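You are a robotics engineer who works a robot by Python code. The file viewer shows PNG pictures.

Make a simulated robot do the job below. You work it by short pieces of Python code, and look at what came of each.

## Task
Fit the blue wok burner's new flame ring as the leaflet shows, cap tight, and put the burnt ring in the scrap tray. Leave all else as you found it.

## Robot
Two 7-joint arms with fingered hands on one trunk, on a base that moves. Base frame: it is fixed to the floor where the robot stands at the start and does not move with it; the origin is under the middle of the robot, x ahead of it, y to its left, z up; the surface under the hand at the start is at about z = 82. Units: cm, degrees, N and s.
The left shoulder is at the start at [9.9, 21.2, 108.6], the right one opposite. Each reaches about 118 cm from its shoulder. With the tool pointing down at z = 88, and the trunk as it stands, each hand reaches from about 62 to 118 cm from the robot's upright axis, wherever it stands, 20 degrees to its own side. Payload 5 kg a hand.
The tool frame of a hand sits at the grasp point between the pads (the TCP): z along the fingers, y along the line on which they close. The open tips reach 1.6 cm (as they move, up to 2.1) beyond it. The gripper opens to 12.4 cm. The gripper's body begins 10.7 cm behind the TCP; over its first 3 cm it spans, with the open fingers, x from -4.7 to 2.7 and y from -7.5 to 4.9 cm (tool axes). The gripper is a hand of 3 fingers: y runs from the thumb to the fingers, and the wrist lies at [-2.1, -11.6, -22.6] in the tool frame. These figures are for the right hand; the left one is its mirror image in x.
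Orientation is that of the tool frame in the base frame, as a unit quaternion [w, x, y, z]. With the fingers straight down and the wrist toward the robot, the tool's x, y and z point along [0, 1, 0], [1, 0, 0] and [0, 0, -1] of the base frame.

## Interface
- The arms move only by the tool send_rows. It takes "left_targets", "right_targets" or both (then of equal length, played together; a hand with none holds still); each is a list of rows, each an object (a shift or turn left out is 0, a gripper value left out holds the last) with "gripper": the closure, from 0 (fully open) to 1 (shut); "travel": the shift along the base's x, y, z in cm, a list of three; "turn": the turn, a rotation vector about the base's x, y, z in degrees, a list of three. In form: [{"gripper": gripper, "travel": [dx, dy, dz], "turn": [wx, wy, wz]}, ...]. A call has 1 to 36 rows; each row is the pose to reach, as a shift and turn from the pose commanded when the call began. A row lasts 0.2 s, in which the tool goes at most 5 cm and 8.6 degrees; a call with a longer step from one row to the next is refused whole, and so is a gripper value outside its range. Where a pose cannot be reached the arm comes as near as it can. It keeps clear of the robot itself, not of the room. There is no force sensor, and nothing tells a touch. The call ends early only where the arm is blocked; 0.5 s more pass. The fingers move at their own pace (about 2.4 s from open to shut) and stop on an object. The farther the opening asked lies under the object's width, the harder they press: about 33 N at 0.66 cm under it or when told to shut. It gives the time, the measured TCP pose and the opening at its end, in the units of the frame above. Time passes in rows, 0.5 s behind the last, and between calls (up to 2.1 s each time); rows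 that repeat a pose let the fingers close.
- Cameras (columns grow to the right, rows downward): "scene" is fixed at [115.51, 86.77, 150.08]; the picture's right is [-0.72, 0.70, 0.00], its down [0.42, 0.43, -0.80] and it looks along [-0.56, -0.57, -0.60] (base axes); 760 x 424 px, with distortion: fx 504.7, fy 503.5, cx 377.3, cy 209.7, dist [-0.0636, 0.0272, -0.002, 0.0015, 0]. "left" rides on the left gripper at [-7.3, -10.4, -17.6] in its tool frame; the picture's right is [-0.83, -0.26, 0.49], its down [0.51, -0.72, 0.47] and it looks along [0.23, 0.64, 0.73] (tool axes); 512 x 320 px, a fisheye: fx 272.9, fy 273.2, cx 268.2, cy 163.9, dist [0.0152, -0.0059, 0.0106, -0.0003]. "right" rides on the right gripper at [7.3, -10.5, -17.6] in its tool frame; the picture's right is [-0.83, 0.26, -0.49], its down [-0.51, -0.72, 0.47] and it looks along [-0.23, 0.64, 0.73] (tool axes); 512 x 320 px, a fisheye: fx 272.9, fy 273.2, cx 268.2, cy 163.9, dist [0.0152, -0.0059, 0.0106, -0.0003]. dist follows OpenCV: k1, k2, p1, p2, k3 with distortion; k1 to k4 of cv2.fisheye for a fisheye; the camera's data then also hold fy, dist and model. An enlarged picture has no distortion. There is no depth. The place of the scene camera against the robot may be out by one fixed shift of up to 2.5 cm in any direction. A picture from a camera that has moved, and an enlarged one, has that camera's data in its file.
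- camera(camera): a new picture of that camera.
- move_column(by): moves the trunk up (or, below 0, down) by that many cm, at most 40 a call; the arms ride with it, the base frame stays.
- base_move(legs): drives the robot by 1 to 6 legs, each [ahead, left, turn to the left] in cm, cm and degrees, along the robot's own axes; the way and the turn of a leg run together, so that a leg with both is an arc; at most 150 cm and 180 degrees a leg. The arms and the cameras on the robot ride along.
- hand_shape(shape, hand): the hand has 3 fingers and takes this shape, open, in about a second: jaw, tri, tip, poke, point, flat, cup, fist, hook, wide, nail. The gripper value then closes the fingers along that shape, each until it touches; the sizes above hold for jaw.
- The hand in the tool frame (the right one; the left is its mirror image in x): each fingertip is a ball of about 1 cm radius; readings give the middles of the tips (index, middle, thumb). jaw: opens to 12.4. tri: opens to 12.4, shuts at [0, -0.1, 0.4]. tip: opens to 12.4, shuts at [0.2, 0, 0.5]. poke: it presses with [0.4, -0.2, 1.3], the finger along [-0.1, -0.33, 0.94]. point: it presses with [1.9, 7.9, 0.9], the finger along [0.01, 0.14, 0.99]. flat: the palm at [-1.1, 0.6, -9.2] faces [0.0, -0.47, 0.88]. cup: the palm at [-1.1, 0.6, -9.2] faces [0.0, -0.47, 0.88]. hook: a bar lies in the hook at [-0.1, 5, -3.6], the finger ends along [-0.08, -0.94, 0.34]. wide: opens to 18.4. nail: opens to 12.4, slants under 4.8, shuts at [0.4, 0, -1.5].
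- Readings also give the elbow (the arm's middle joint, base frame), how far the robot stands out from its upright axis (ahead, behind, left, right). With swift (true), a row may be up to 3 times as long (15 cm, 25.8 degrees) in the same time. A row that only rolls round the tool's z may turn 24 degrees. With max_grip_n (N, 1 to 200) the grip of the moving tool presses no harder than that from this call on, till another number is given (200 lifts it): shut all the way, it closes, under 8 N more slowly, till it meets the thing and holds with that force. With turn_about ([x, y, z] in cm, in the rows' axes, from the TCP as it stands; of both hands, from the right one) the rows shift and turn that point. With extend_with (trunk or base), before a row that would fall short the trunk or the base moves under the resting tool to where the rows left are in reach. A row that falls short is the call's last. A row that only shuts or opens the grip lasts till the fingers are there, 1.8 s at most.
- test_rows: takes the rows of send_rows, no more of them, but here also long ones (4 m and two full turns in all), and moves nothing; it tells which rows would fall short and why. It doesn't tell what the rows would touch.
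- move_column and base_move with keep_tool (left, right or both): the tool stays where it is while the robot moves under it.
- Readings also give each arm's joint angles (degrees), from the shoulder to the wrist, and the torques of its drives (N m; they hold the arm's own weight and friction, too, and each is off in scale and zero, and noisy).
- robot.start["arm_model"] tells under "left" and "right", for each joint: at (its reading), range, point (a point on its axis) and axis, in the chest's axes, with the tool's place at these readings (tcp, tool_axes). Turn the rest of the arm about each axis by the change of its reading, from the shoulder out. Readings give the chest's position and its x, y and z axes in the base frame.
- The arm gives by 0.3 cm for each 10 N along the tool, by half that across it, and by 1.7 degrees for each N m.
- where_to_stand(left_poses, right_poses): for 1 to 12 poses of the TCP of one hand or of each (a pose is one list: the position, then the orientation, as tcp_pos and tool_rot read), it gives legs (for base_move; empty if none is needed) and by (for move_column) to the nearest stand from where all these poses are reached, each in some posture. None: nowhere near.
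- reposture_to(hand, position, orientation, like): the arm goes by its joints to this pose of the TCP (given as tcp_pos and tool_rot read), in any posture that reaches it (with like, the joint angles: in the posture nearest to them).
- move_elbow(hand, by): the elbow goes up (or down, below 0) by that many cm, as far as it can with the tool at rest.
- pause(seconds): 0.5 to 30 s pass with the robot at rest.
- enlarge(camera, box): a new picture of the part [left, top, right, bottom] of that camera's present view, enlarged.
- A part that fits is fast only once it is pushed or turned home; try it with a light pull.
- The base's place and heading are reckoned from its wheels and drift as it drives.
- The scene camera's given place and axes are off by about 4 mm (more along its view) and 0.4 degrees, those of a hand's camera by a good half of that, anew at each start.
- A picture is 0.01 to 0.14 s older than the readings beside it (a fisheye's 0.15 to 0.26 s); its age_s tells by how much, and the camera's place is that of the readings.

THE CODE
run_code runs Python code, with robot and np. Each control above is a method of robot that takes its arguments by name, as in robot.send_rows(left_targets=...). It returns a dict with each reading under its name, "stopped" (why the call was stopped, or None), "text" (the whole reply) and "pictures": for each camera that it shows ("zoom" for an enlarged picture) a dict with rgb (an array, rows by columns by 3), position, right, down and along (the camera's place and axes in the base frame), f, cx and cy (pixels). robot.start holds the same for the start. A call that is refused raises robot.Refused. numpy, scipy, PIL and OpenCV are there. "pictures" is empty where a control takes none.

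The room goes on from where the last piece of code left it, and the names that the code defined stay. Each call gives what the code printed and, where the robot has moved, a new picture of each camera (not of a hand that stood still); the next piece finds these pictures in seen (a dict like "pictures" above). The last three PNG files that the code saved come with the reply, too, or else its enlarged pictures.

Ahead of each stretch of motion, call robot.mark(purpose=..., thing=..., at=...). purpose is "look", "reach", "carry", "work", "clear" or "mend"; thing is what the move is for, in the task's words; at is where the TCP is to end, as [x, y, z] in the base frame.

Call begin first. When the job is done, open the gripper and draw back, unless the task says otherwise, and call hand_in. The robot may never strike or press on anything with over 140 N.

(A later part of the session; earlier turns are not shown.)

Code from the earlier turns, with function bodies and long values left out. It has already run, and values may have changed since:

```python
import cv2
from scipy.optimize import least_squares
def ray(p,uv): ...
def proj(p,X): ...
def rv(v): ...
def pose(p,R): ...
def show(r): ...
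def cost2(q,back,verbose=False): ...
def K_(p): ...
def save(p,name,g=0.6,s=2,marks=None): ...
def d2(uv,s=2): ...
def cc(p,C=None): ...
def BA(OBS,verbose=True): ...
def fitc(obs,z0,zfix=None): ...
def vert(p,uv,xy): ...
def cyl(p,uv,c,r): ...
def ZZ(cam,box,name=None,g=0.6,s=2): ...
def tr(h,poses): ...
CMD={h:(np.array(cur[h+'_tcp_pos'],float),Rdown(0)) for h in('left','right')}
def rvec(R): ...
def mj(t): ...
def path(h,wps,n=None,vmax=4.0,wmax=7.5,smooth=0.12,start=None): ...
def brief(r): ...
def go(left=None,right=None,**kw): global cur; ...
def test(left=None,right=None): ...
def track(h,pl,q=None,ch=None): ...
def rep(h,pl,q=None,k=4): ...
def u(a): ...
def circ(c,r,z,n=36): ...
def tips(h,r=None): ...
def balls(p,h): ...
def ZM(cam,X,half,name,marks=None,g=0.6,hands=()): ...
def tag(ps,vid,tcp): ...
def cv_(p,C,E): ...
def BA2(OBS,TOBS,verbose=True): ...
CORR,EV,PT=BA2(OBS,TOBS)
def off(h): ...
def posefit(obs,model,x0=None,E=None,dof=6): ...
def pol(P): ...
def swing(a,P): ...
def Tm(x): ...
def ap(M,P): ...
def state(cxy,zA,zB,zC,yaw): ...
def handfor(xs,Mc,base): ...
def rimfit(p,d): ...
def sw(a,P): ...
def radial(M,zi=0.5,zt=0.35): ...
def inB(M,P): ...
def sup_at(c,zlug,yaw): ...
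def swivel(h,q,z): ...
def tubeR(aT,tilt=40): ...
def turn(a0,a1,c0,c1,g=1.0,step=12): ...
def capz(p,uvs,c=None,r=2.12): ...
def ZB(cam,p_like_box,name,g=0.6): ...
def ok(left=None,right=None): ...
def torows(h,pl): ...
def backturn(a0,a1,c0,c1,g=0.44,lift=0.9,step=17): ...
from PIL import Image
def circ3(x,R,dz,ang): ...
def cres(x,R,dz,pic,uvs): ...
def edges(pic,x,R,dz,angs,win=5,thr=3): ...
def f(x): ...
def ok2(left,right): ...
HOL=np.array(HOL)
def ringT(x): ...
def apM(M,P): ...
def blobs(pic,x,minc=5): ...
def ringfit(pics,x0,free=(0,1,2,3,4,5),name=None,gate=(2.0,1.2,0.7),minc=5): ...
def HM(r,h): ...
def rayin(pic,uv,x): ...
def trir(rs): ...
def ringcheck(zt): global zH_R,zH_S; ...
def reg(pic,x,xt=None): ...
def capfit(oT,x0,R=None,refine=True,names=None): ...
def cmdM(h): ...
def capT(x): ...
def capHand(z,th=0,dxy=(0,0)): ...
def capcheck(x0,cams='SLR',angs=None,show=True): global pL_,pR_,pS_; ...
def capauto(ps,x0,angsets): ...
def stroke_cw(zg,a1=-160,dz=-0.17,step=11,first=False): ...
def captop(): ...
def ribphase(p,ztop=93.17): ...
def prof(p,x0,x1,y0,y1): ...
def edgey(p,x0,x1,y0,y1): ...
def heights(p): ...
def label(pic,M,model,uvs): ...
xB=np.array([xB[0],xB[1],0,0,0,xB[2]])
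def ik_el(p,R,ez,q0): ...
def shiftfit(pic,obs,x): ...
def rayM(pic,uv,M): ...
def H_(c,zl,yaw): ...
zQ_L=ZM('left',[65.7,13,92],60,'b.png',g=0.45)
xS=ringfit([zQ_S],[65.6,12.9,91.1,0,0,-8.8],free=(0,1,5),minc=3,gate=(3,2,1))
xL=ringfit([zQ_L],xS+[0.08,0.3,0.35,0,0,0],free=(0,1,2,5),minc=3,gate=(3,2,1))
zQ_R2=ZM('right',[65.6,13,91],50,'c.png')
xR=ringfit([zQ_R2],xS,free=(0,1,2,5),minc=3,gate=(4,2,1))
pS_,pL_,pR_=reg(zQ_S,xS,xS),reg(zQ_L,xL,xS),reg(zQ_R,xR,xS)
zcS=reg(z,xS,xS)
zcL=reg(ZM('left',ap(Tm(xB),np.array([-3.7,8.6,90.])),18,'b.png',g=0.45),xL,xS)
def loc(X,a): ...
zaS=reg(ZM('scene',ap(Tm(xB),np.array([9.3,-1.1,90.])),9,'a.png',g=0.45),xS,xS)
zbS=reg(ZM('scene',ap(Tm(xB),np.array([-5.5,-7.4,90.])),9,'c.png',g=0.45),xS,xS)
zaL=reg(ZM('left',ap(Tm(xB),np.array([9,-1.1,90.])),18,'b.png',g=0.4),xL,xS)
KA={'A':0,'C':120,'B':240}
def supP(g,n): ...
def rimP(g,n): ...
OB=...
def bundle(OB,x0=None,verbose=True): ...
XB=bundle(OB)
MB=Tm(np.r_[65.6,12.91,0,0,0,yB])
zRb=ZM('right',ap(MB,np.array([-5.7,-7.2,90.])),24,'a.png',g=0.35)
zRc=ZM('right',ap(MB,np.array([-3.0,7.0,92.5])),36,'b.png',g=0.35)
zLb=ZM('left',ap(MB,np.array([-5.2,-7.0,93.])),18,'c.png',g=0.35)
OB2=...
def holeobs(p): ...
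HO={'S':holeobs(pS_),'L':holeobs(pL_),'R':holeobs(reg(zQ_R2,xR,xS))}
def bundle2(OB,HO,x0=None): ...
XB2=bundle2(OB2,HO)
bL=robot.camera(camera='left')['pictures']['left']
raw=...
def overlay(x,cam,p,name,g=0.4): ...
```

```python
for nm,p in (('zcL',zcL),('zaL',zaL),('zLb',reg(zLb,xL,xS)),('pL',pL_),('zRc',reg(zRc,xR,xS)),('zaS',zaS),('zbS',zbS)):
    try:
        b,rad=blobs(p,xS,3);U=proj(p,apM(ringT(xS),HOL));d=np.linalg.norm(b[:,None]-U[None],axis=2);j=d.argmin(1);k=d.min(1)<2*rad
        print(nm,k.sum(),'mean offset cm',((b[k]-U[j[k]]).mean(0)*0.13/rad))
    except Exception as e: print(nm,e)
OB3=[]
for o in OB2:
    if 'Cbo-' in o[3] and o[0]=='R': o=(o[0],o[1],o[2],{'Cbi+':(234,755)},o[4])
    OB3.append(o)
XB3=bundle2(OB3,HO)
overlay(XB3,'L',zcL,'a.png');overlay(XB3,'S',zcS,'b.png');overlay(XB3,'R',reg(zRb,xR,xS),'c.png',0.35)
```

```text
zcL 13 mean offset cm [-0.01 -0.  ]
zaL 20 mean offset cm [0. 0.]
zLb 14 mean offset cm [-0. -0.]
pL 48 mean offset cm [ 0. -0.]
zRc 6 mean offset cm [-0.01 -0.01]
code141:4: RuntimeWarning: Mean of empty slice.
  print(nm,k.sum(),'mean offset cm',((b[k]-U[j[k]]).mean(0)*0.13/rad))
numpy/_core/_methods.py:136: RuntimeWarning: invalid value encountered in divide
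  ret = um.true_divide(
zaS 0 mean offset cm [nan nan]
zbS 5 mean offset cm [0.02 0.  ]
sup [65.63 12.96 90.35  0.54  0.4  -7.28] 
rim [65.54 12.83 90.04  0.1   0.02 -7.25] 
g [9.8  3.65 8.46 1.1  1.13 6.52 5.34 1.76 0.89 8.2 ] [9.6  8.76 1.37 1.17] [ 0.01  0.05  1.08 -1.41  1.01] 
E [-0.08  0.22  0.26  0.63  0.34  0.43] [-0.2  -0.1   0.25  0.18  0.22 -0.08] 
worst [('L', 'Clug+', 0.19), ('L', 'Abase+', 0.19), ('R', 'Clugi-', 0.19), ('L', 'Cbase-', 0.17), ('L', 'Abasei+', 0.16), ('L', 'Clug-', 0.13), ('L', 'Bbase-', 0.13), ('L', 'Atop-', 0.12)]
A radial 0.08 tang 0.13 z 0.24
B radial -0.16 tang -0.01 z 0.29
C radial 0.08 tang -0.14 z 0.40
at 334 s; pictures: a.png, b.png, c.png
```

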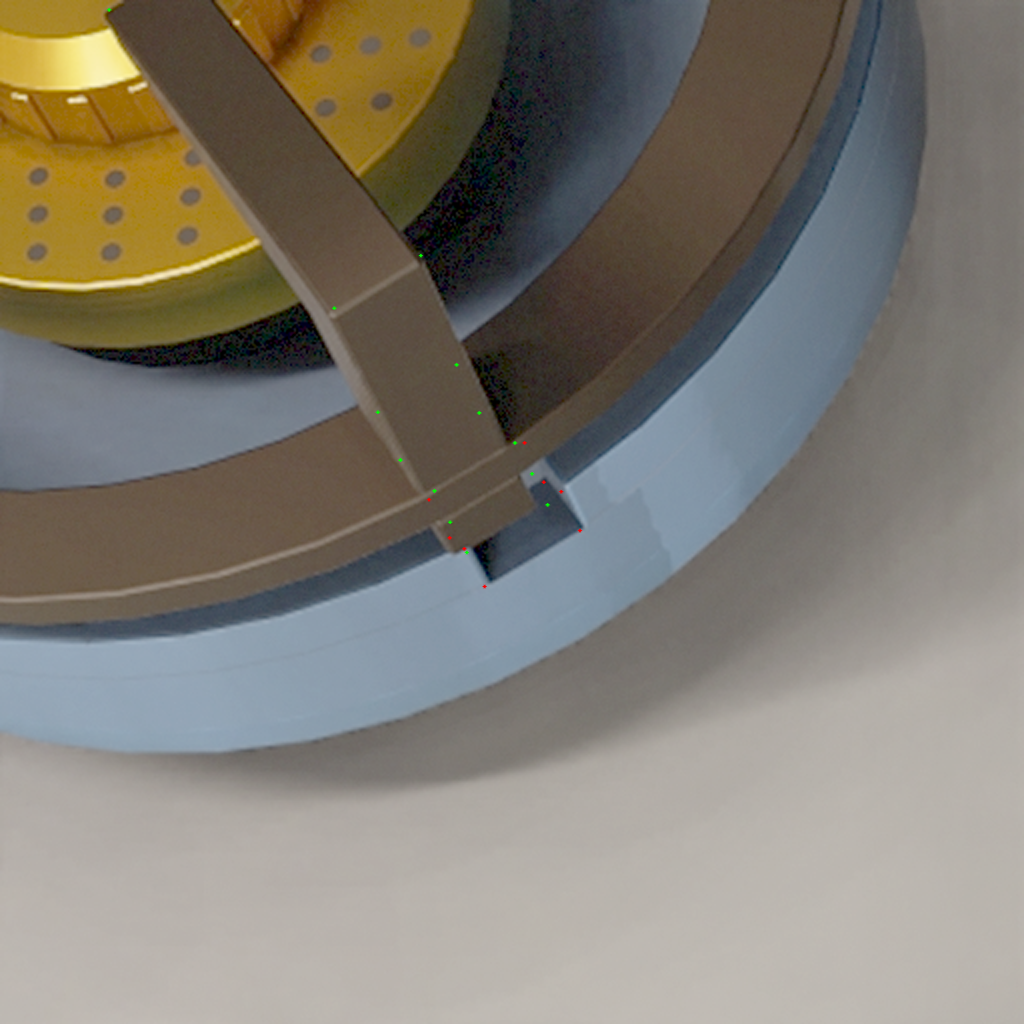

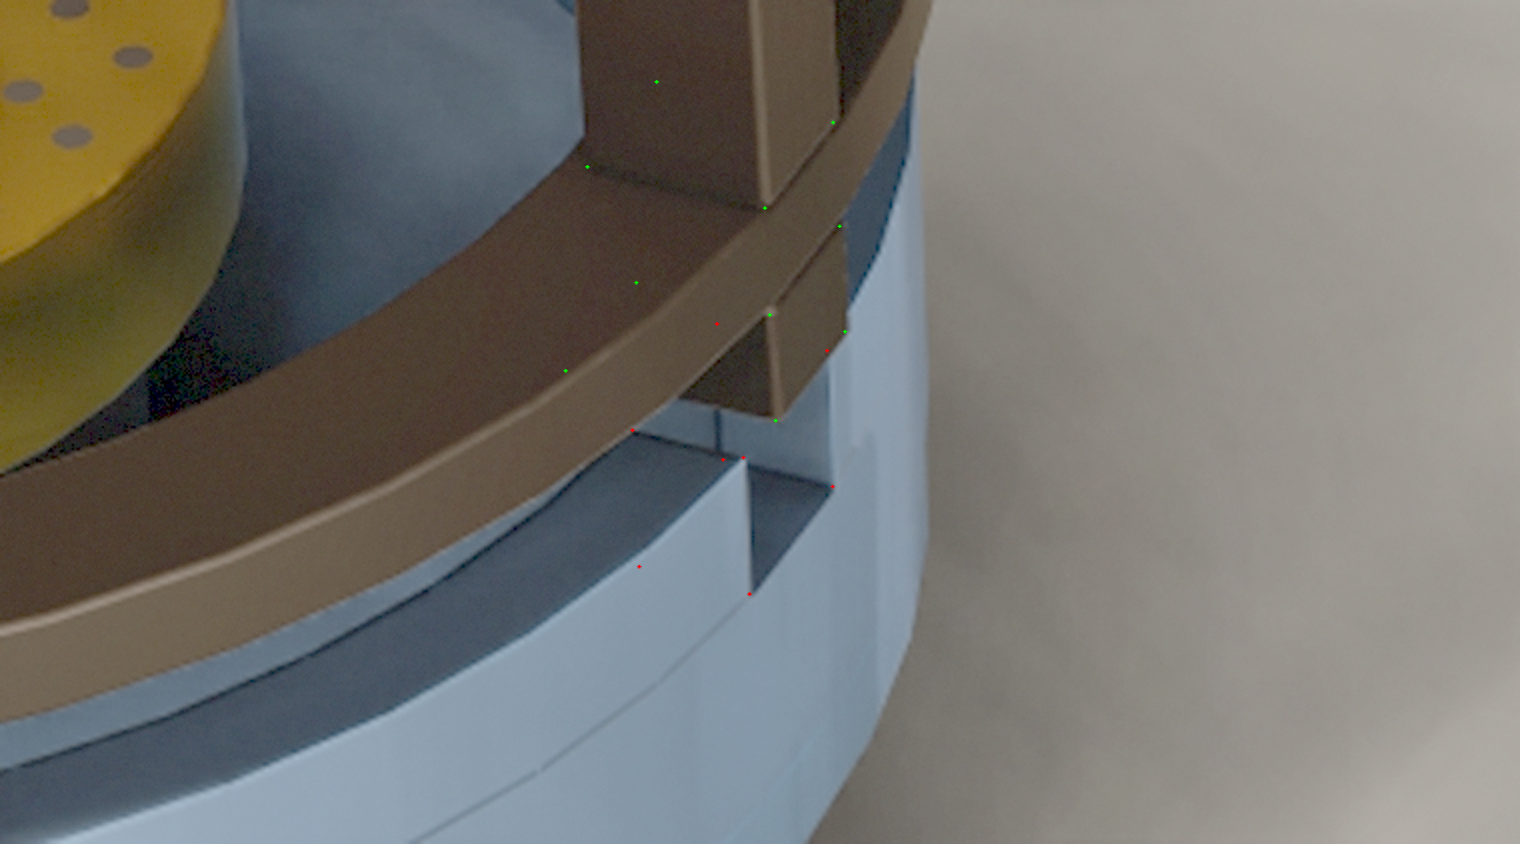

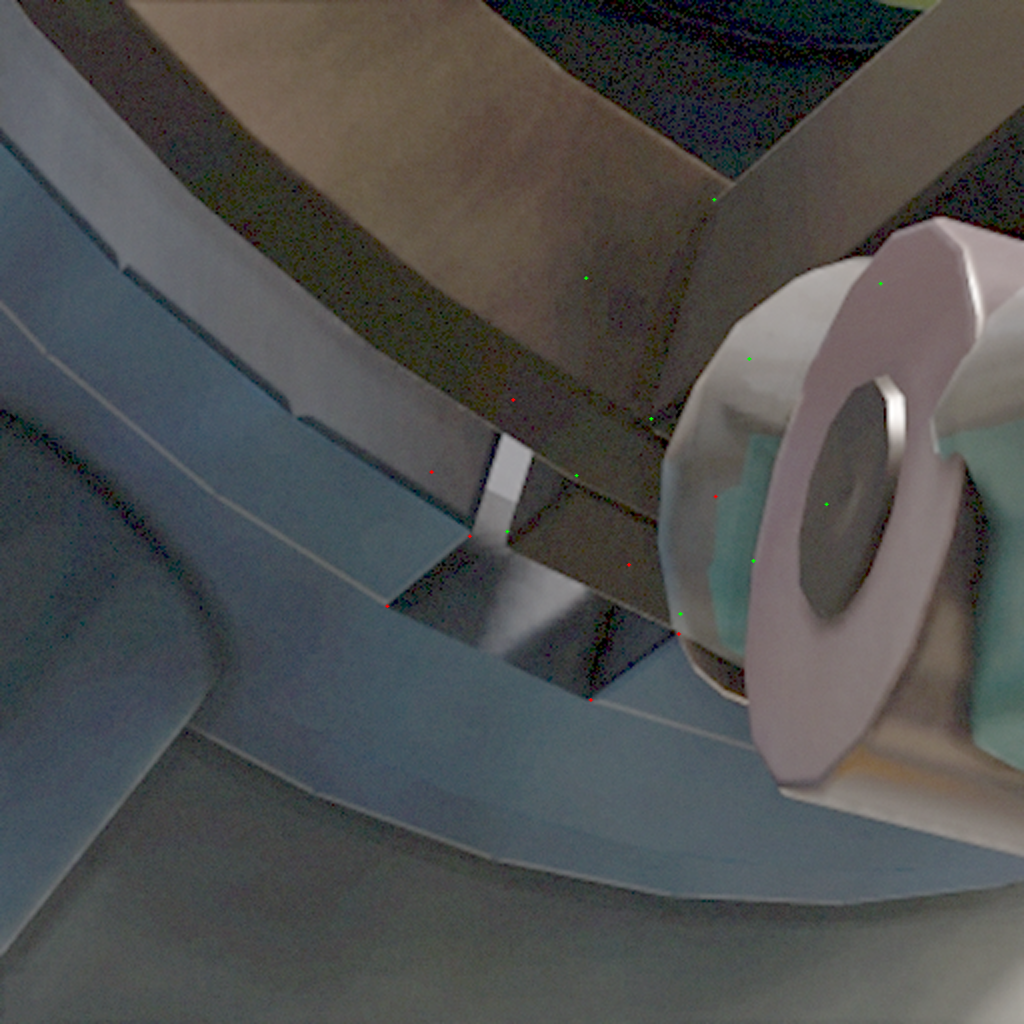

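```python
cur=robot.pause(seconds=0.5);brief(cur)
zc2=ZM('left',ap(Tm(xB),np.array([-3.7,8.6,90.])),18,'a.png',g=0.45)
zs2=ZM('scene',ap(Tm(xB),np.array([-3.7,8.6,90.])),9,'b.png',g=0.45)
zr2=ZM('right',ap(MB,np.array([-5.7,-7.2,90.])),24,'c.png',g=0.35)
print(zc2['age_s'],zs2['age_s'],zr2['age_s'])
```

```text
t 334.1 stopped None
left [ 66.09  37.84 118.09] err [ 0.09 -0.16  0.09] rot err [-0.07 -0.25 -0.08] open 8.59 
  q [133.5, 71.4, -105.6, 97.7, 124.7, -68.7, -48.6] elbow [22.81, 65.3, 136.21] 
  tips [[-0.93, 5.19, 0.53], [1.64, 5.23, 0.46], [-0.03, -5.43, 0.41]] tq [28.17, -10.0, 21.73, 0.42, 0.69, 0.89, 0.36]
right [61.68  7.54 95.02] err [-0.1  -0.09  0.07] rot err [ 0.   -0.04 -0.16] open 5.2 
  q [-58.6, 146.9, 57.6, 118.5, -145.8, 28.6, -110.3] elbow [46.77, -44.8, 136.07] 
  tips [[-0.05, 3.78, 0.44], [-1.28, -0.32, -7.08], [-0.01, -4.1, 0.48]] tq [64.32, -0.78, 17.14, 1.2, -0.81, -1.06, 0.27]
chest [3.55, -0.0, 130.83] [0.21, 0.38, -0.1]
0.225 0.039 0.18
at 334 s; pictures: scene, a.png, b.png, c.png
```

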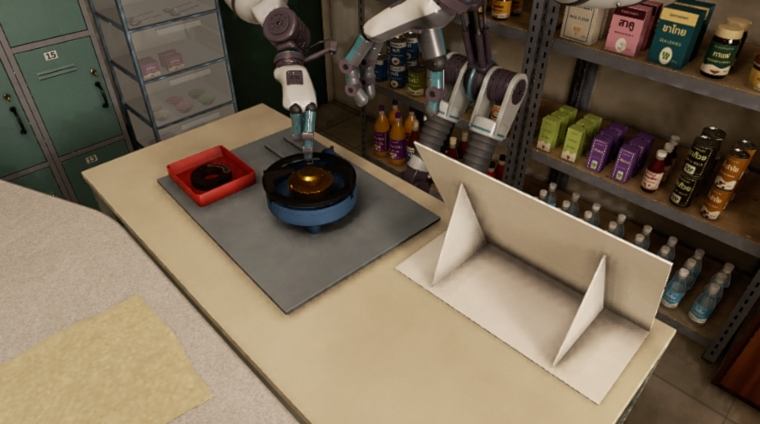

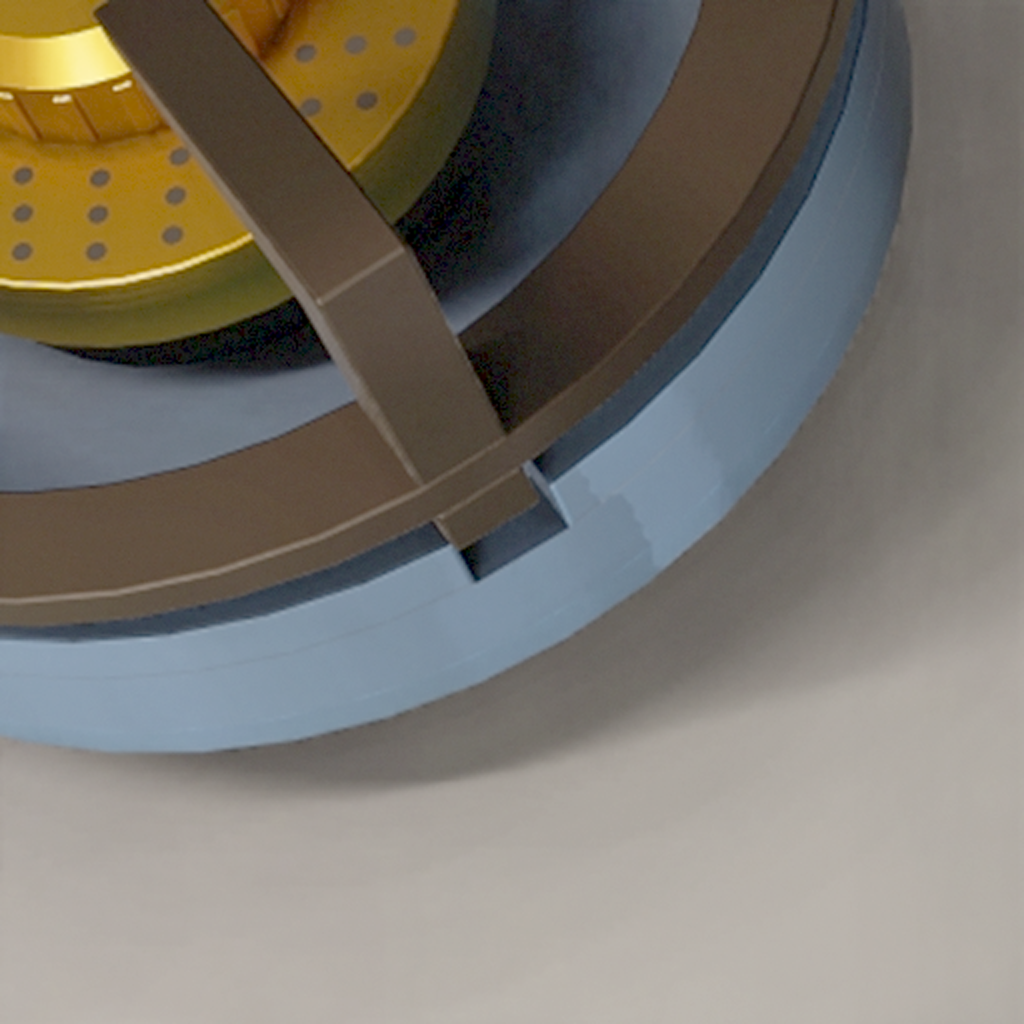

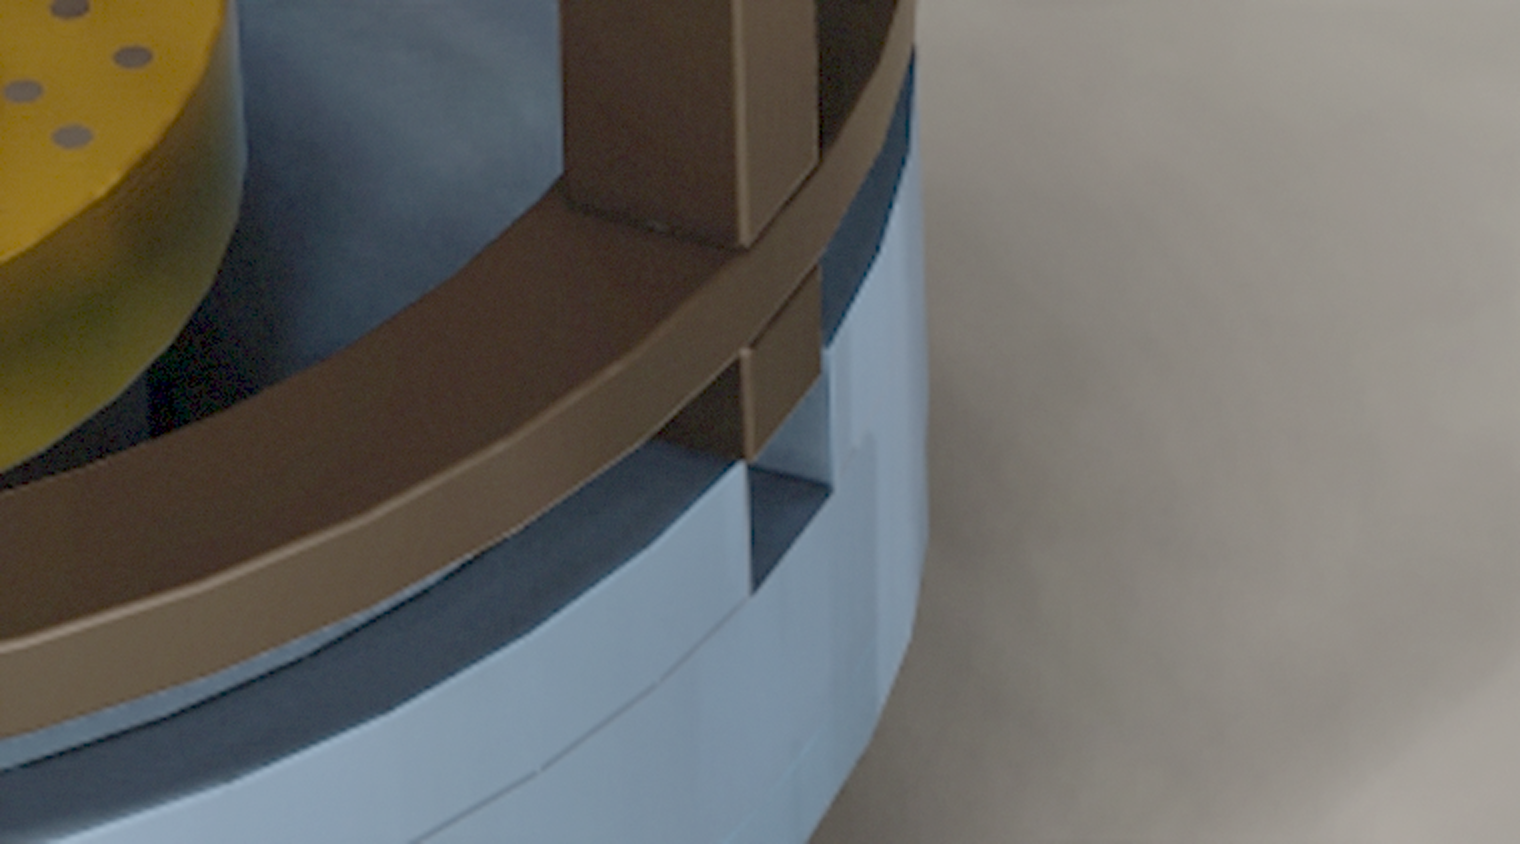

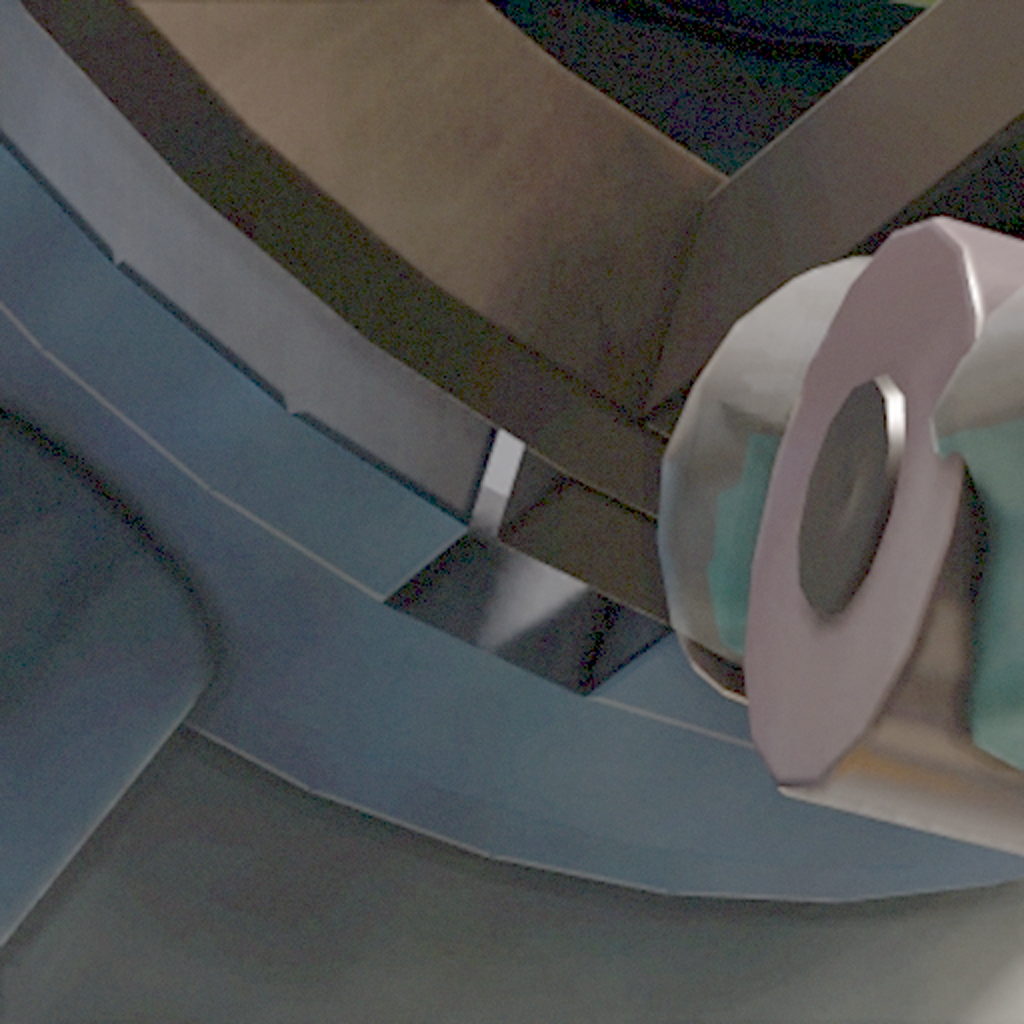

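```python
z1_=ZM('scene',ap(Tm(xB),np.array([9.3,-1.1,90.])),9,'a.png',g=0.45)
z2_=ZM('scene',ap(Tm(xB),np.array([-5.5,-7.4,90.])),9,'b.png',g=0.45)
z3_=ZM('scene',[65.7,13,91.5],36,'c.png',g=0.45)
```

```text
at 334 s; pictures: a.png, b.png, c.png
```

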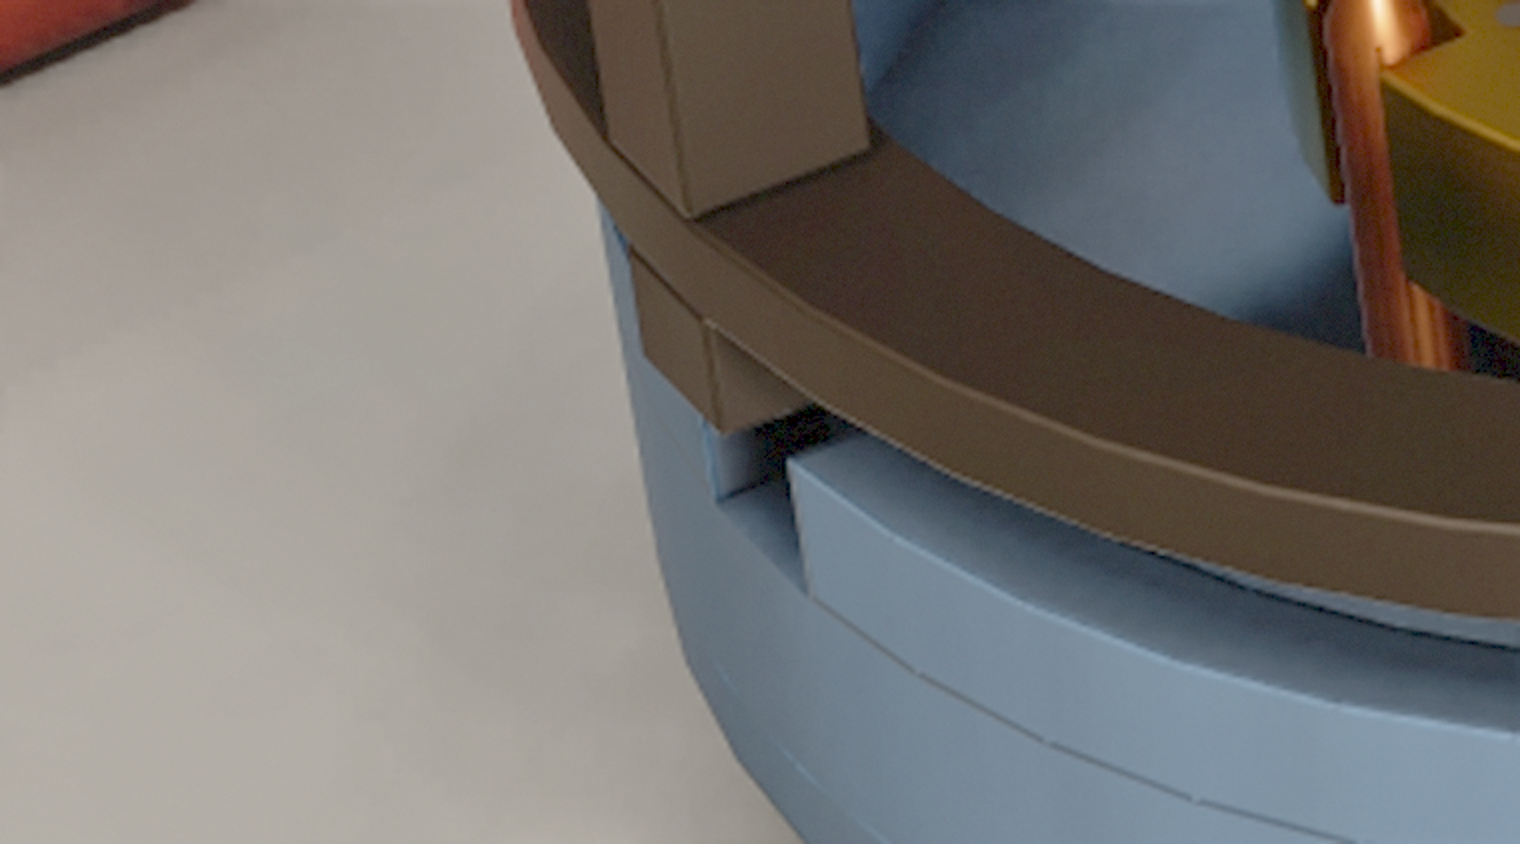

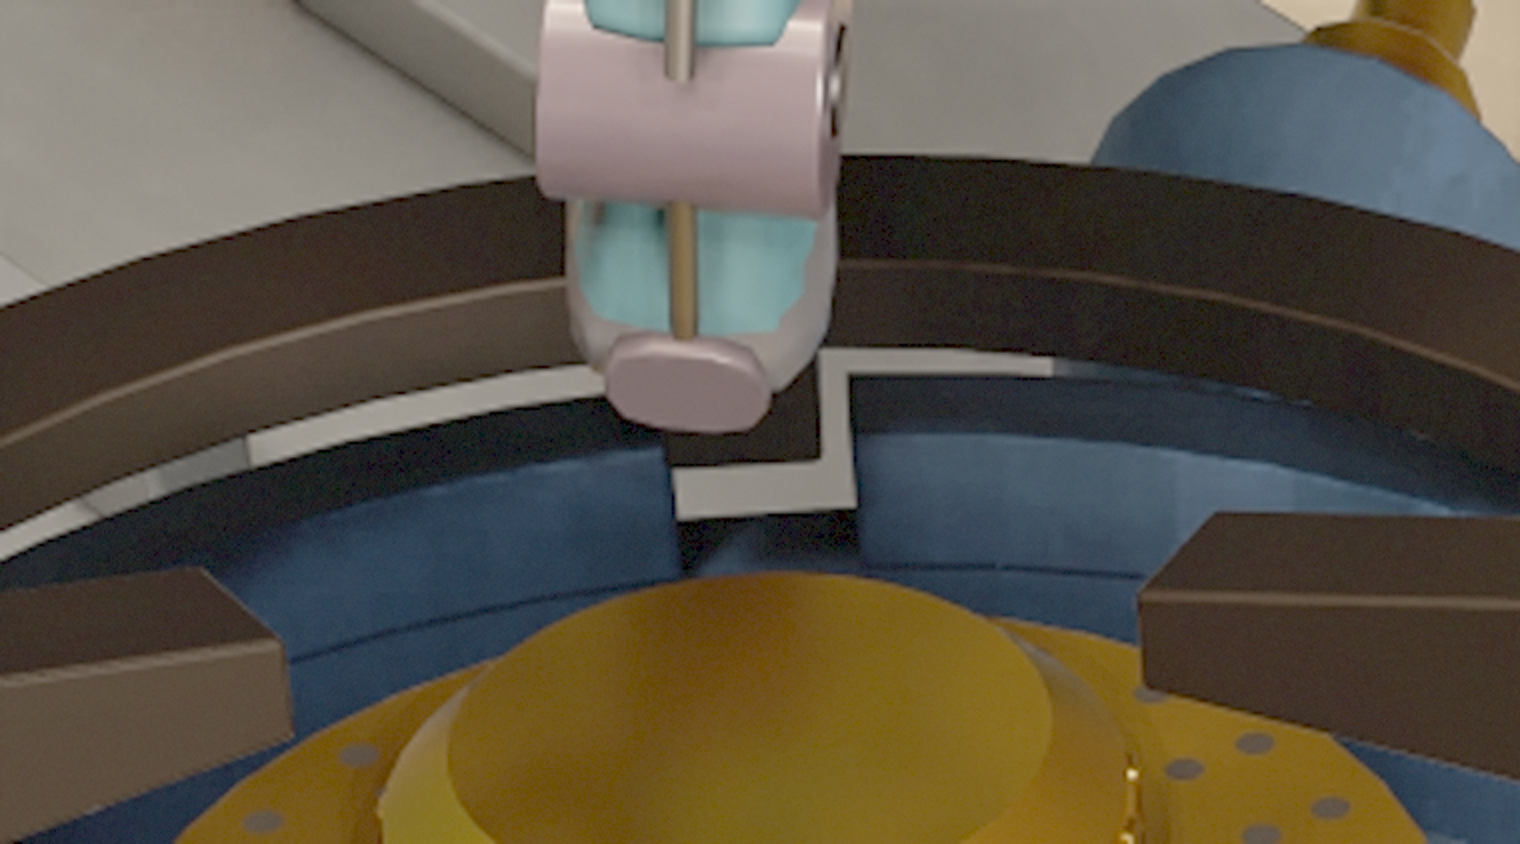

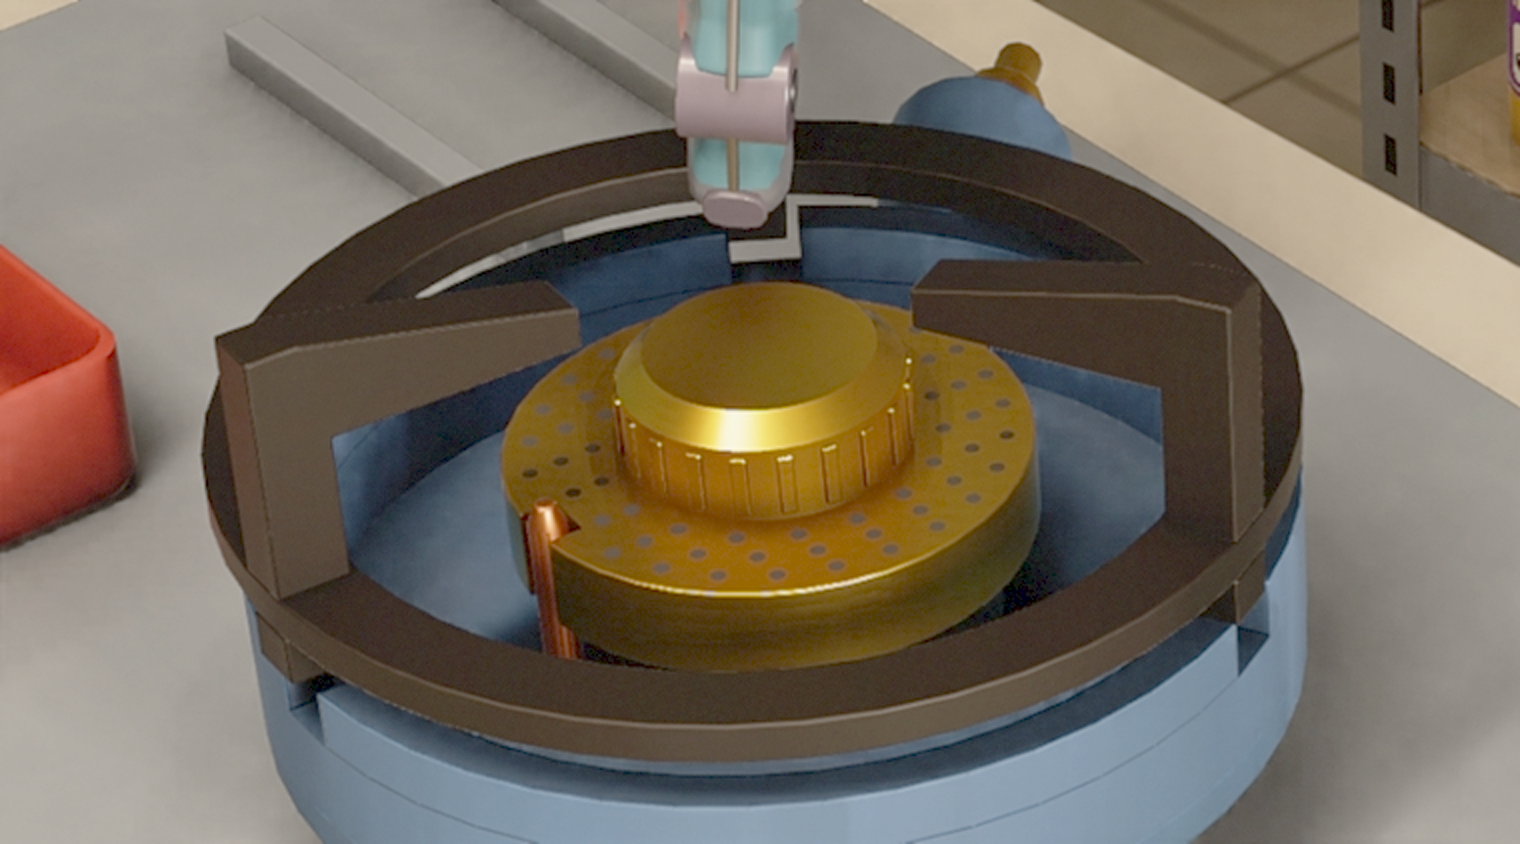

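```python
cur=robot.pause(seconds=3.0)
def shots(tag):
    a=ZM('scene',ap(Tm(xB),np.array([9.3,-1.1,90.])),9,'x.png',g=0.45)
    b=ZM('scene',ap(Tm(xB),np.array([-5.5,-7.4,90.])),9,'x.png',g=0.45)
    c=ZM('scene',ap(Tm(xB),np.array([-3.7,8.6,90.])),9,'x.png',g=0.45)
    l=ZM('left',ap(Tm(xB),np.array([-3.7,8.6,90.])),18,'x.png',g=0.45)
    ims=[p['rgb'][110:310,280:480] for p in(a,b,c)]+[l['rgb'][156:356,156:356]]
    return (a,b,c,l),np.hstack([(255*(i/255.)**.45).astype(np.uint8) for i in ims])
sh1,i1=shots(1)
cur=robot.pause(seconds=0.5)
sh2,i2=shots(2)
Image.fromarray(cv2.resize(np.vstack([i1,i2]),None,fx=2,fy=2,interpolation=cv2.INTER_CUBIC)).save('a.png')
brief(cur)
```

```text
t 337.6 stopped None
left [ 66.11  37.84 118.07] err [ 0.11 -0.16  0.07] rot err [-0.09 -0.13 -0.08] open 8.59 
  q [133.5, 71.4, -105.6, 97.7, 124.7, -68.7, -48.6] elbow [22.81, 65.3, 136.21] 
  tips [[-0.93, 5.19, 0.53], [1.64, 5.23, 0.46], [-0.03, -5.43, 0.41]] tq [28.26, -10.25, 20.72, 0.68, 0.8, 0.86, 0.29]
right [61.79  7.55 95.14] err [ 0.01 -0.08  0.19] rot err [-0.02 -0.15 -0.32] open 5.2 
  q [-58.7, 146.9, 57.6, 118.5, -145.9, 28.7, -110.3] elbow [46.94, -44.75, 135.86] 
  tips [[-0.05, 3.78, 0.44], [-1.28, -0.32, -7.08], [-0.01, -4.1, 0.48]] tq [64.21, 0.87, 17.38, 0.58, -0.8, -1.15, 0.22]
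chest [3.56, -0.0, 130.84] [0.21, 0.38, -0.1]
at 338 s; pictures: scene, x.png, a.png
```

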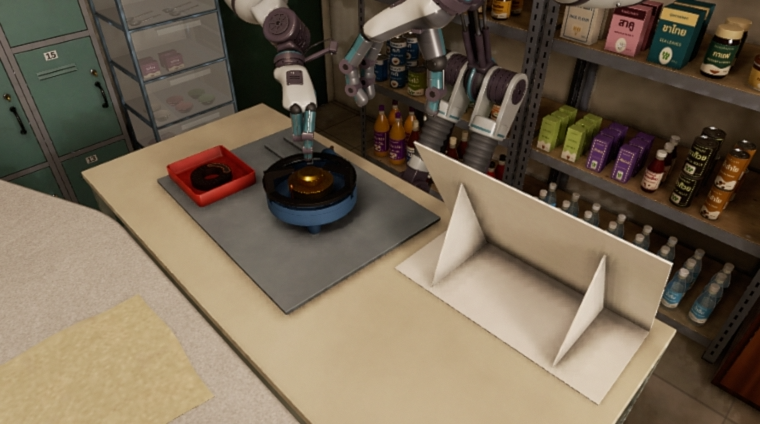

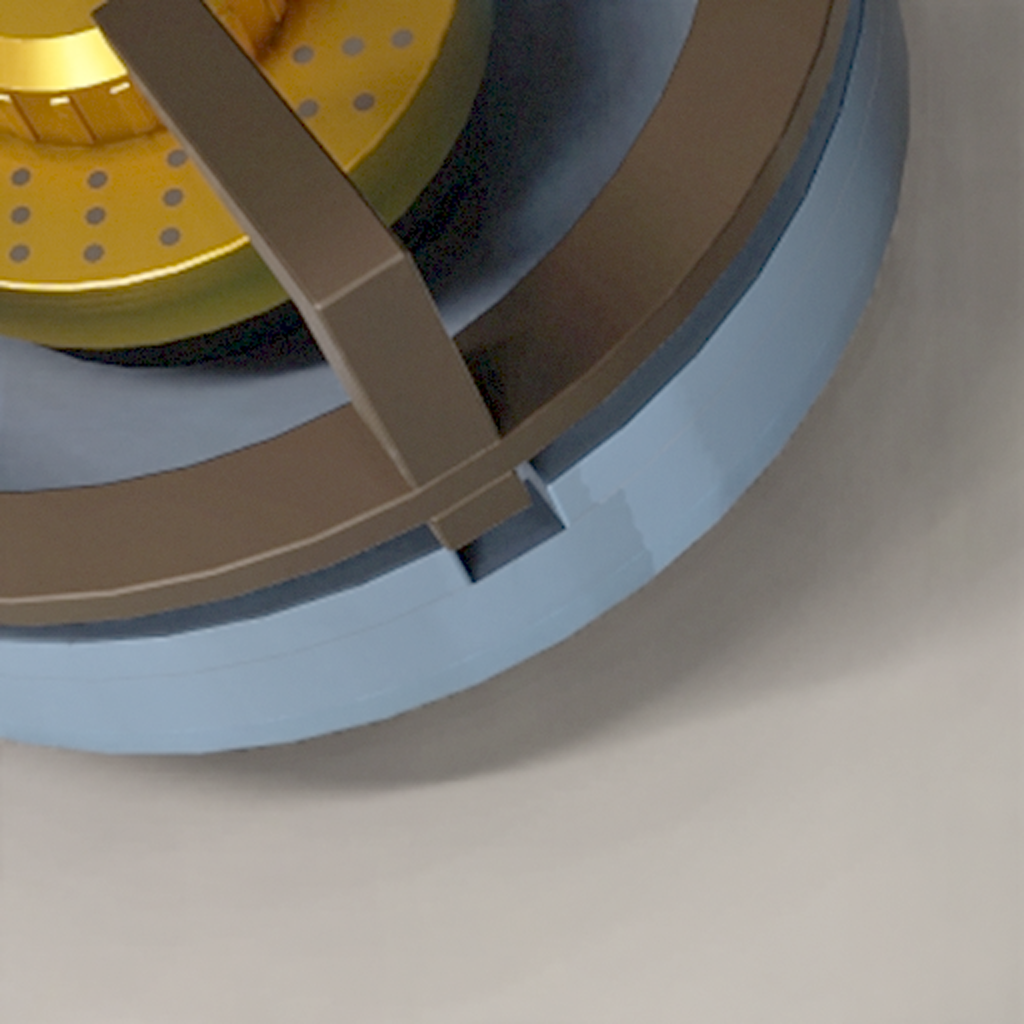

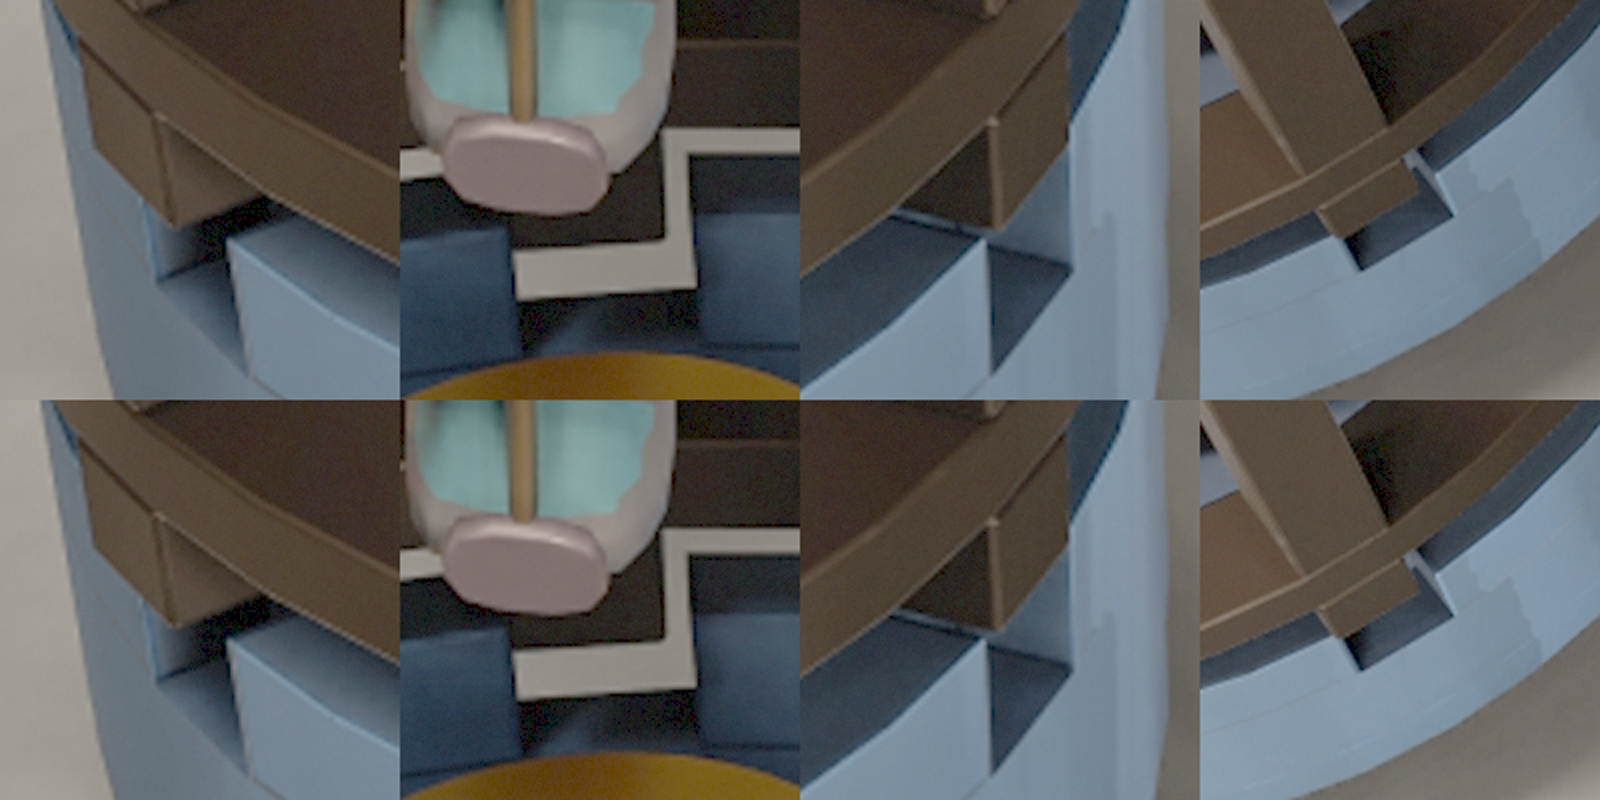

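```python
p0,R0c=CMD['right'];p0=np.array(p0);d_=np.array([-0.16,-0.03,0])
pl=[(p0+d_*t,R0c,1.0) for t in(0.15,0.45,0.8,1.0)]+[(p0+d_-[0,0,dz],R0c,1.0) for dz in(0.05,0.15,0.28,0.42,0.52,0.55)]
robot.mark(purpose='carry',thing='pan support',at=list(p0+d_-[0,0,1.2]))
r=go(right=pl)
sh2,i2=shots(2)
Image.fromarray(cv2.resize(np.vstack([i1,i2]),None,fx=2,fy=2,interpolation=cv2.INTER_CUBIC)).save('a.png')
z3_=ZM('scene',[65.7,13,91.5],36,'c.png',g=0.45)
```

```text
t 340.3 stopped None
left [ 66.11  37.84 118.07] err [ 0.11 -0.16  0.07] rot err [-0.09 -0.13 -0.08] open 8.59 
  q [133.2, 71.3, -105.8, 97.6, 124.7, -68.5, -48.8] elbow [22.92, 65.3, 136.75] 
  tips [[-0.93, 5.19, 0.53], [1.64, 5.23, 0.46], [-0.03, -5.43, 0.41]] tq [27.91, -9.98, 21.34, 0.25, 0.77, 0.77, 0.33]
right [61.58  7.65 94.59] err [-0.04  0.05  0.19] rot err [-0.02 -0.15 -0.32] open 5.2 
  q [-59.7, 146.9, 57.7, 118.2, -146.6, 28.7, -110.2] elbow [46.98, -45.0, 135.46] 
  tips [[-0.05, 3.78, 0.44], [-1.28, -0.32, -7.08], [-0.01, -4.1, 0.48]] tq [63.75, 0.37, 16.98, 1.21, -0.85, -1.14, 0.28]
chest [3.59, -0.04, 131.15] [0.21, 0.38, -0.1]
at 340 s; pictures: scene, right, x.png, a.png, c.png
```

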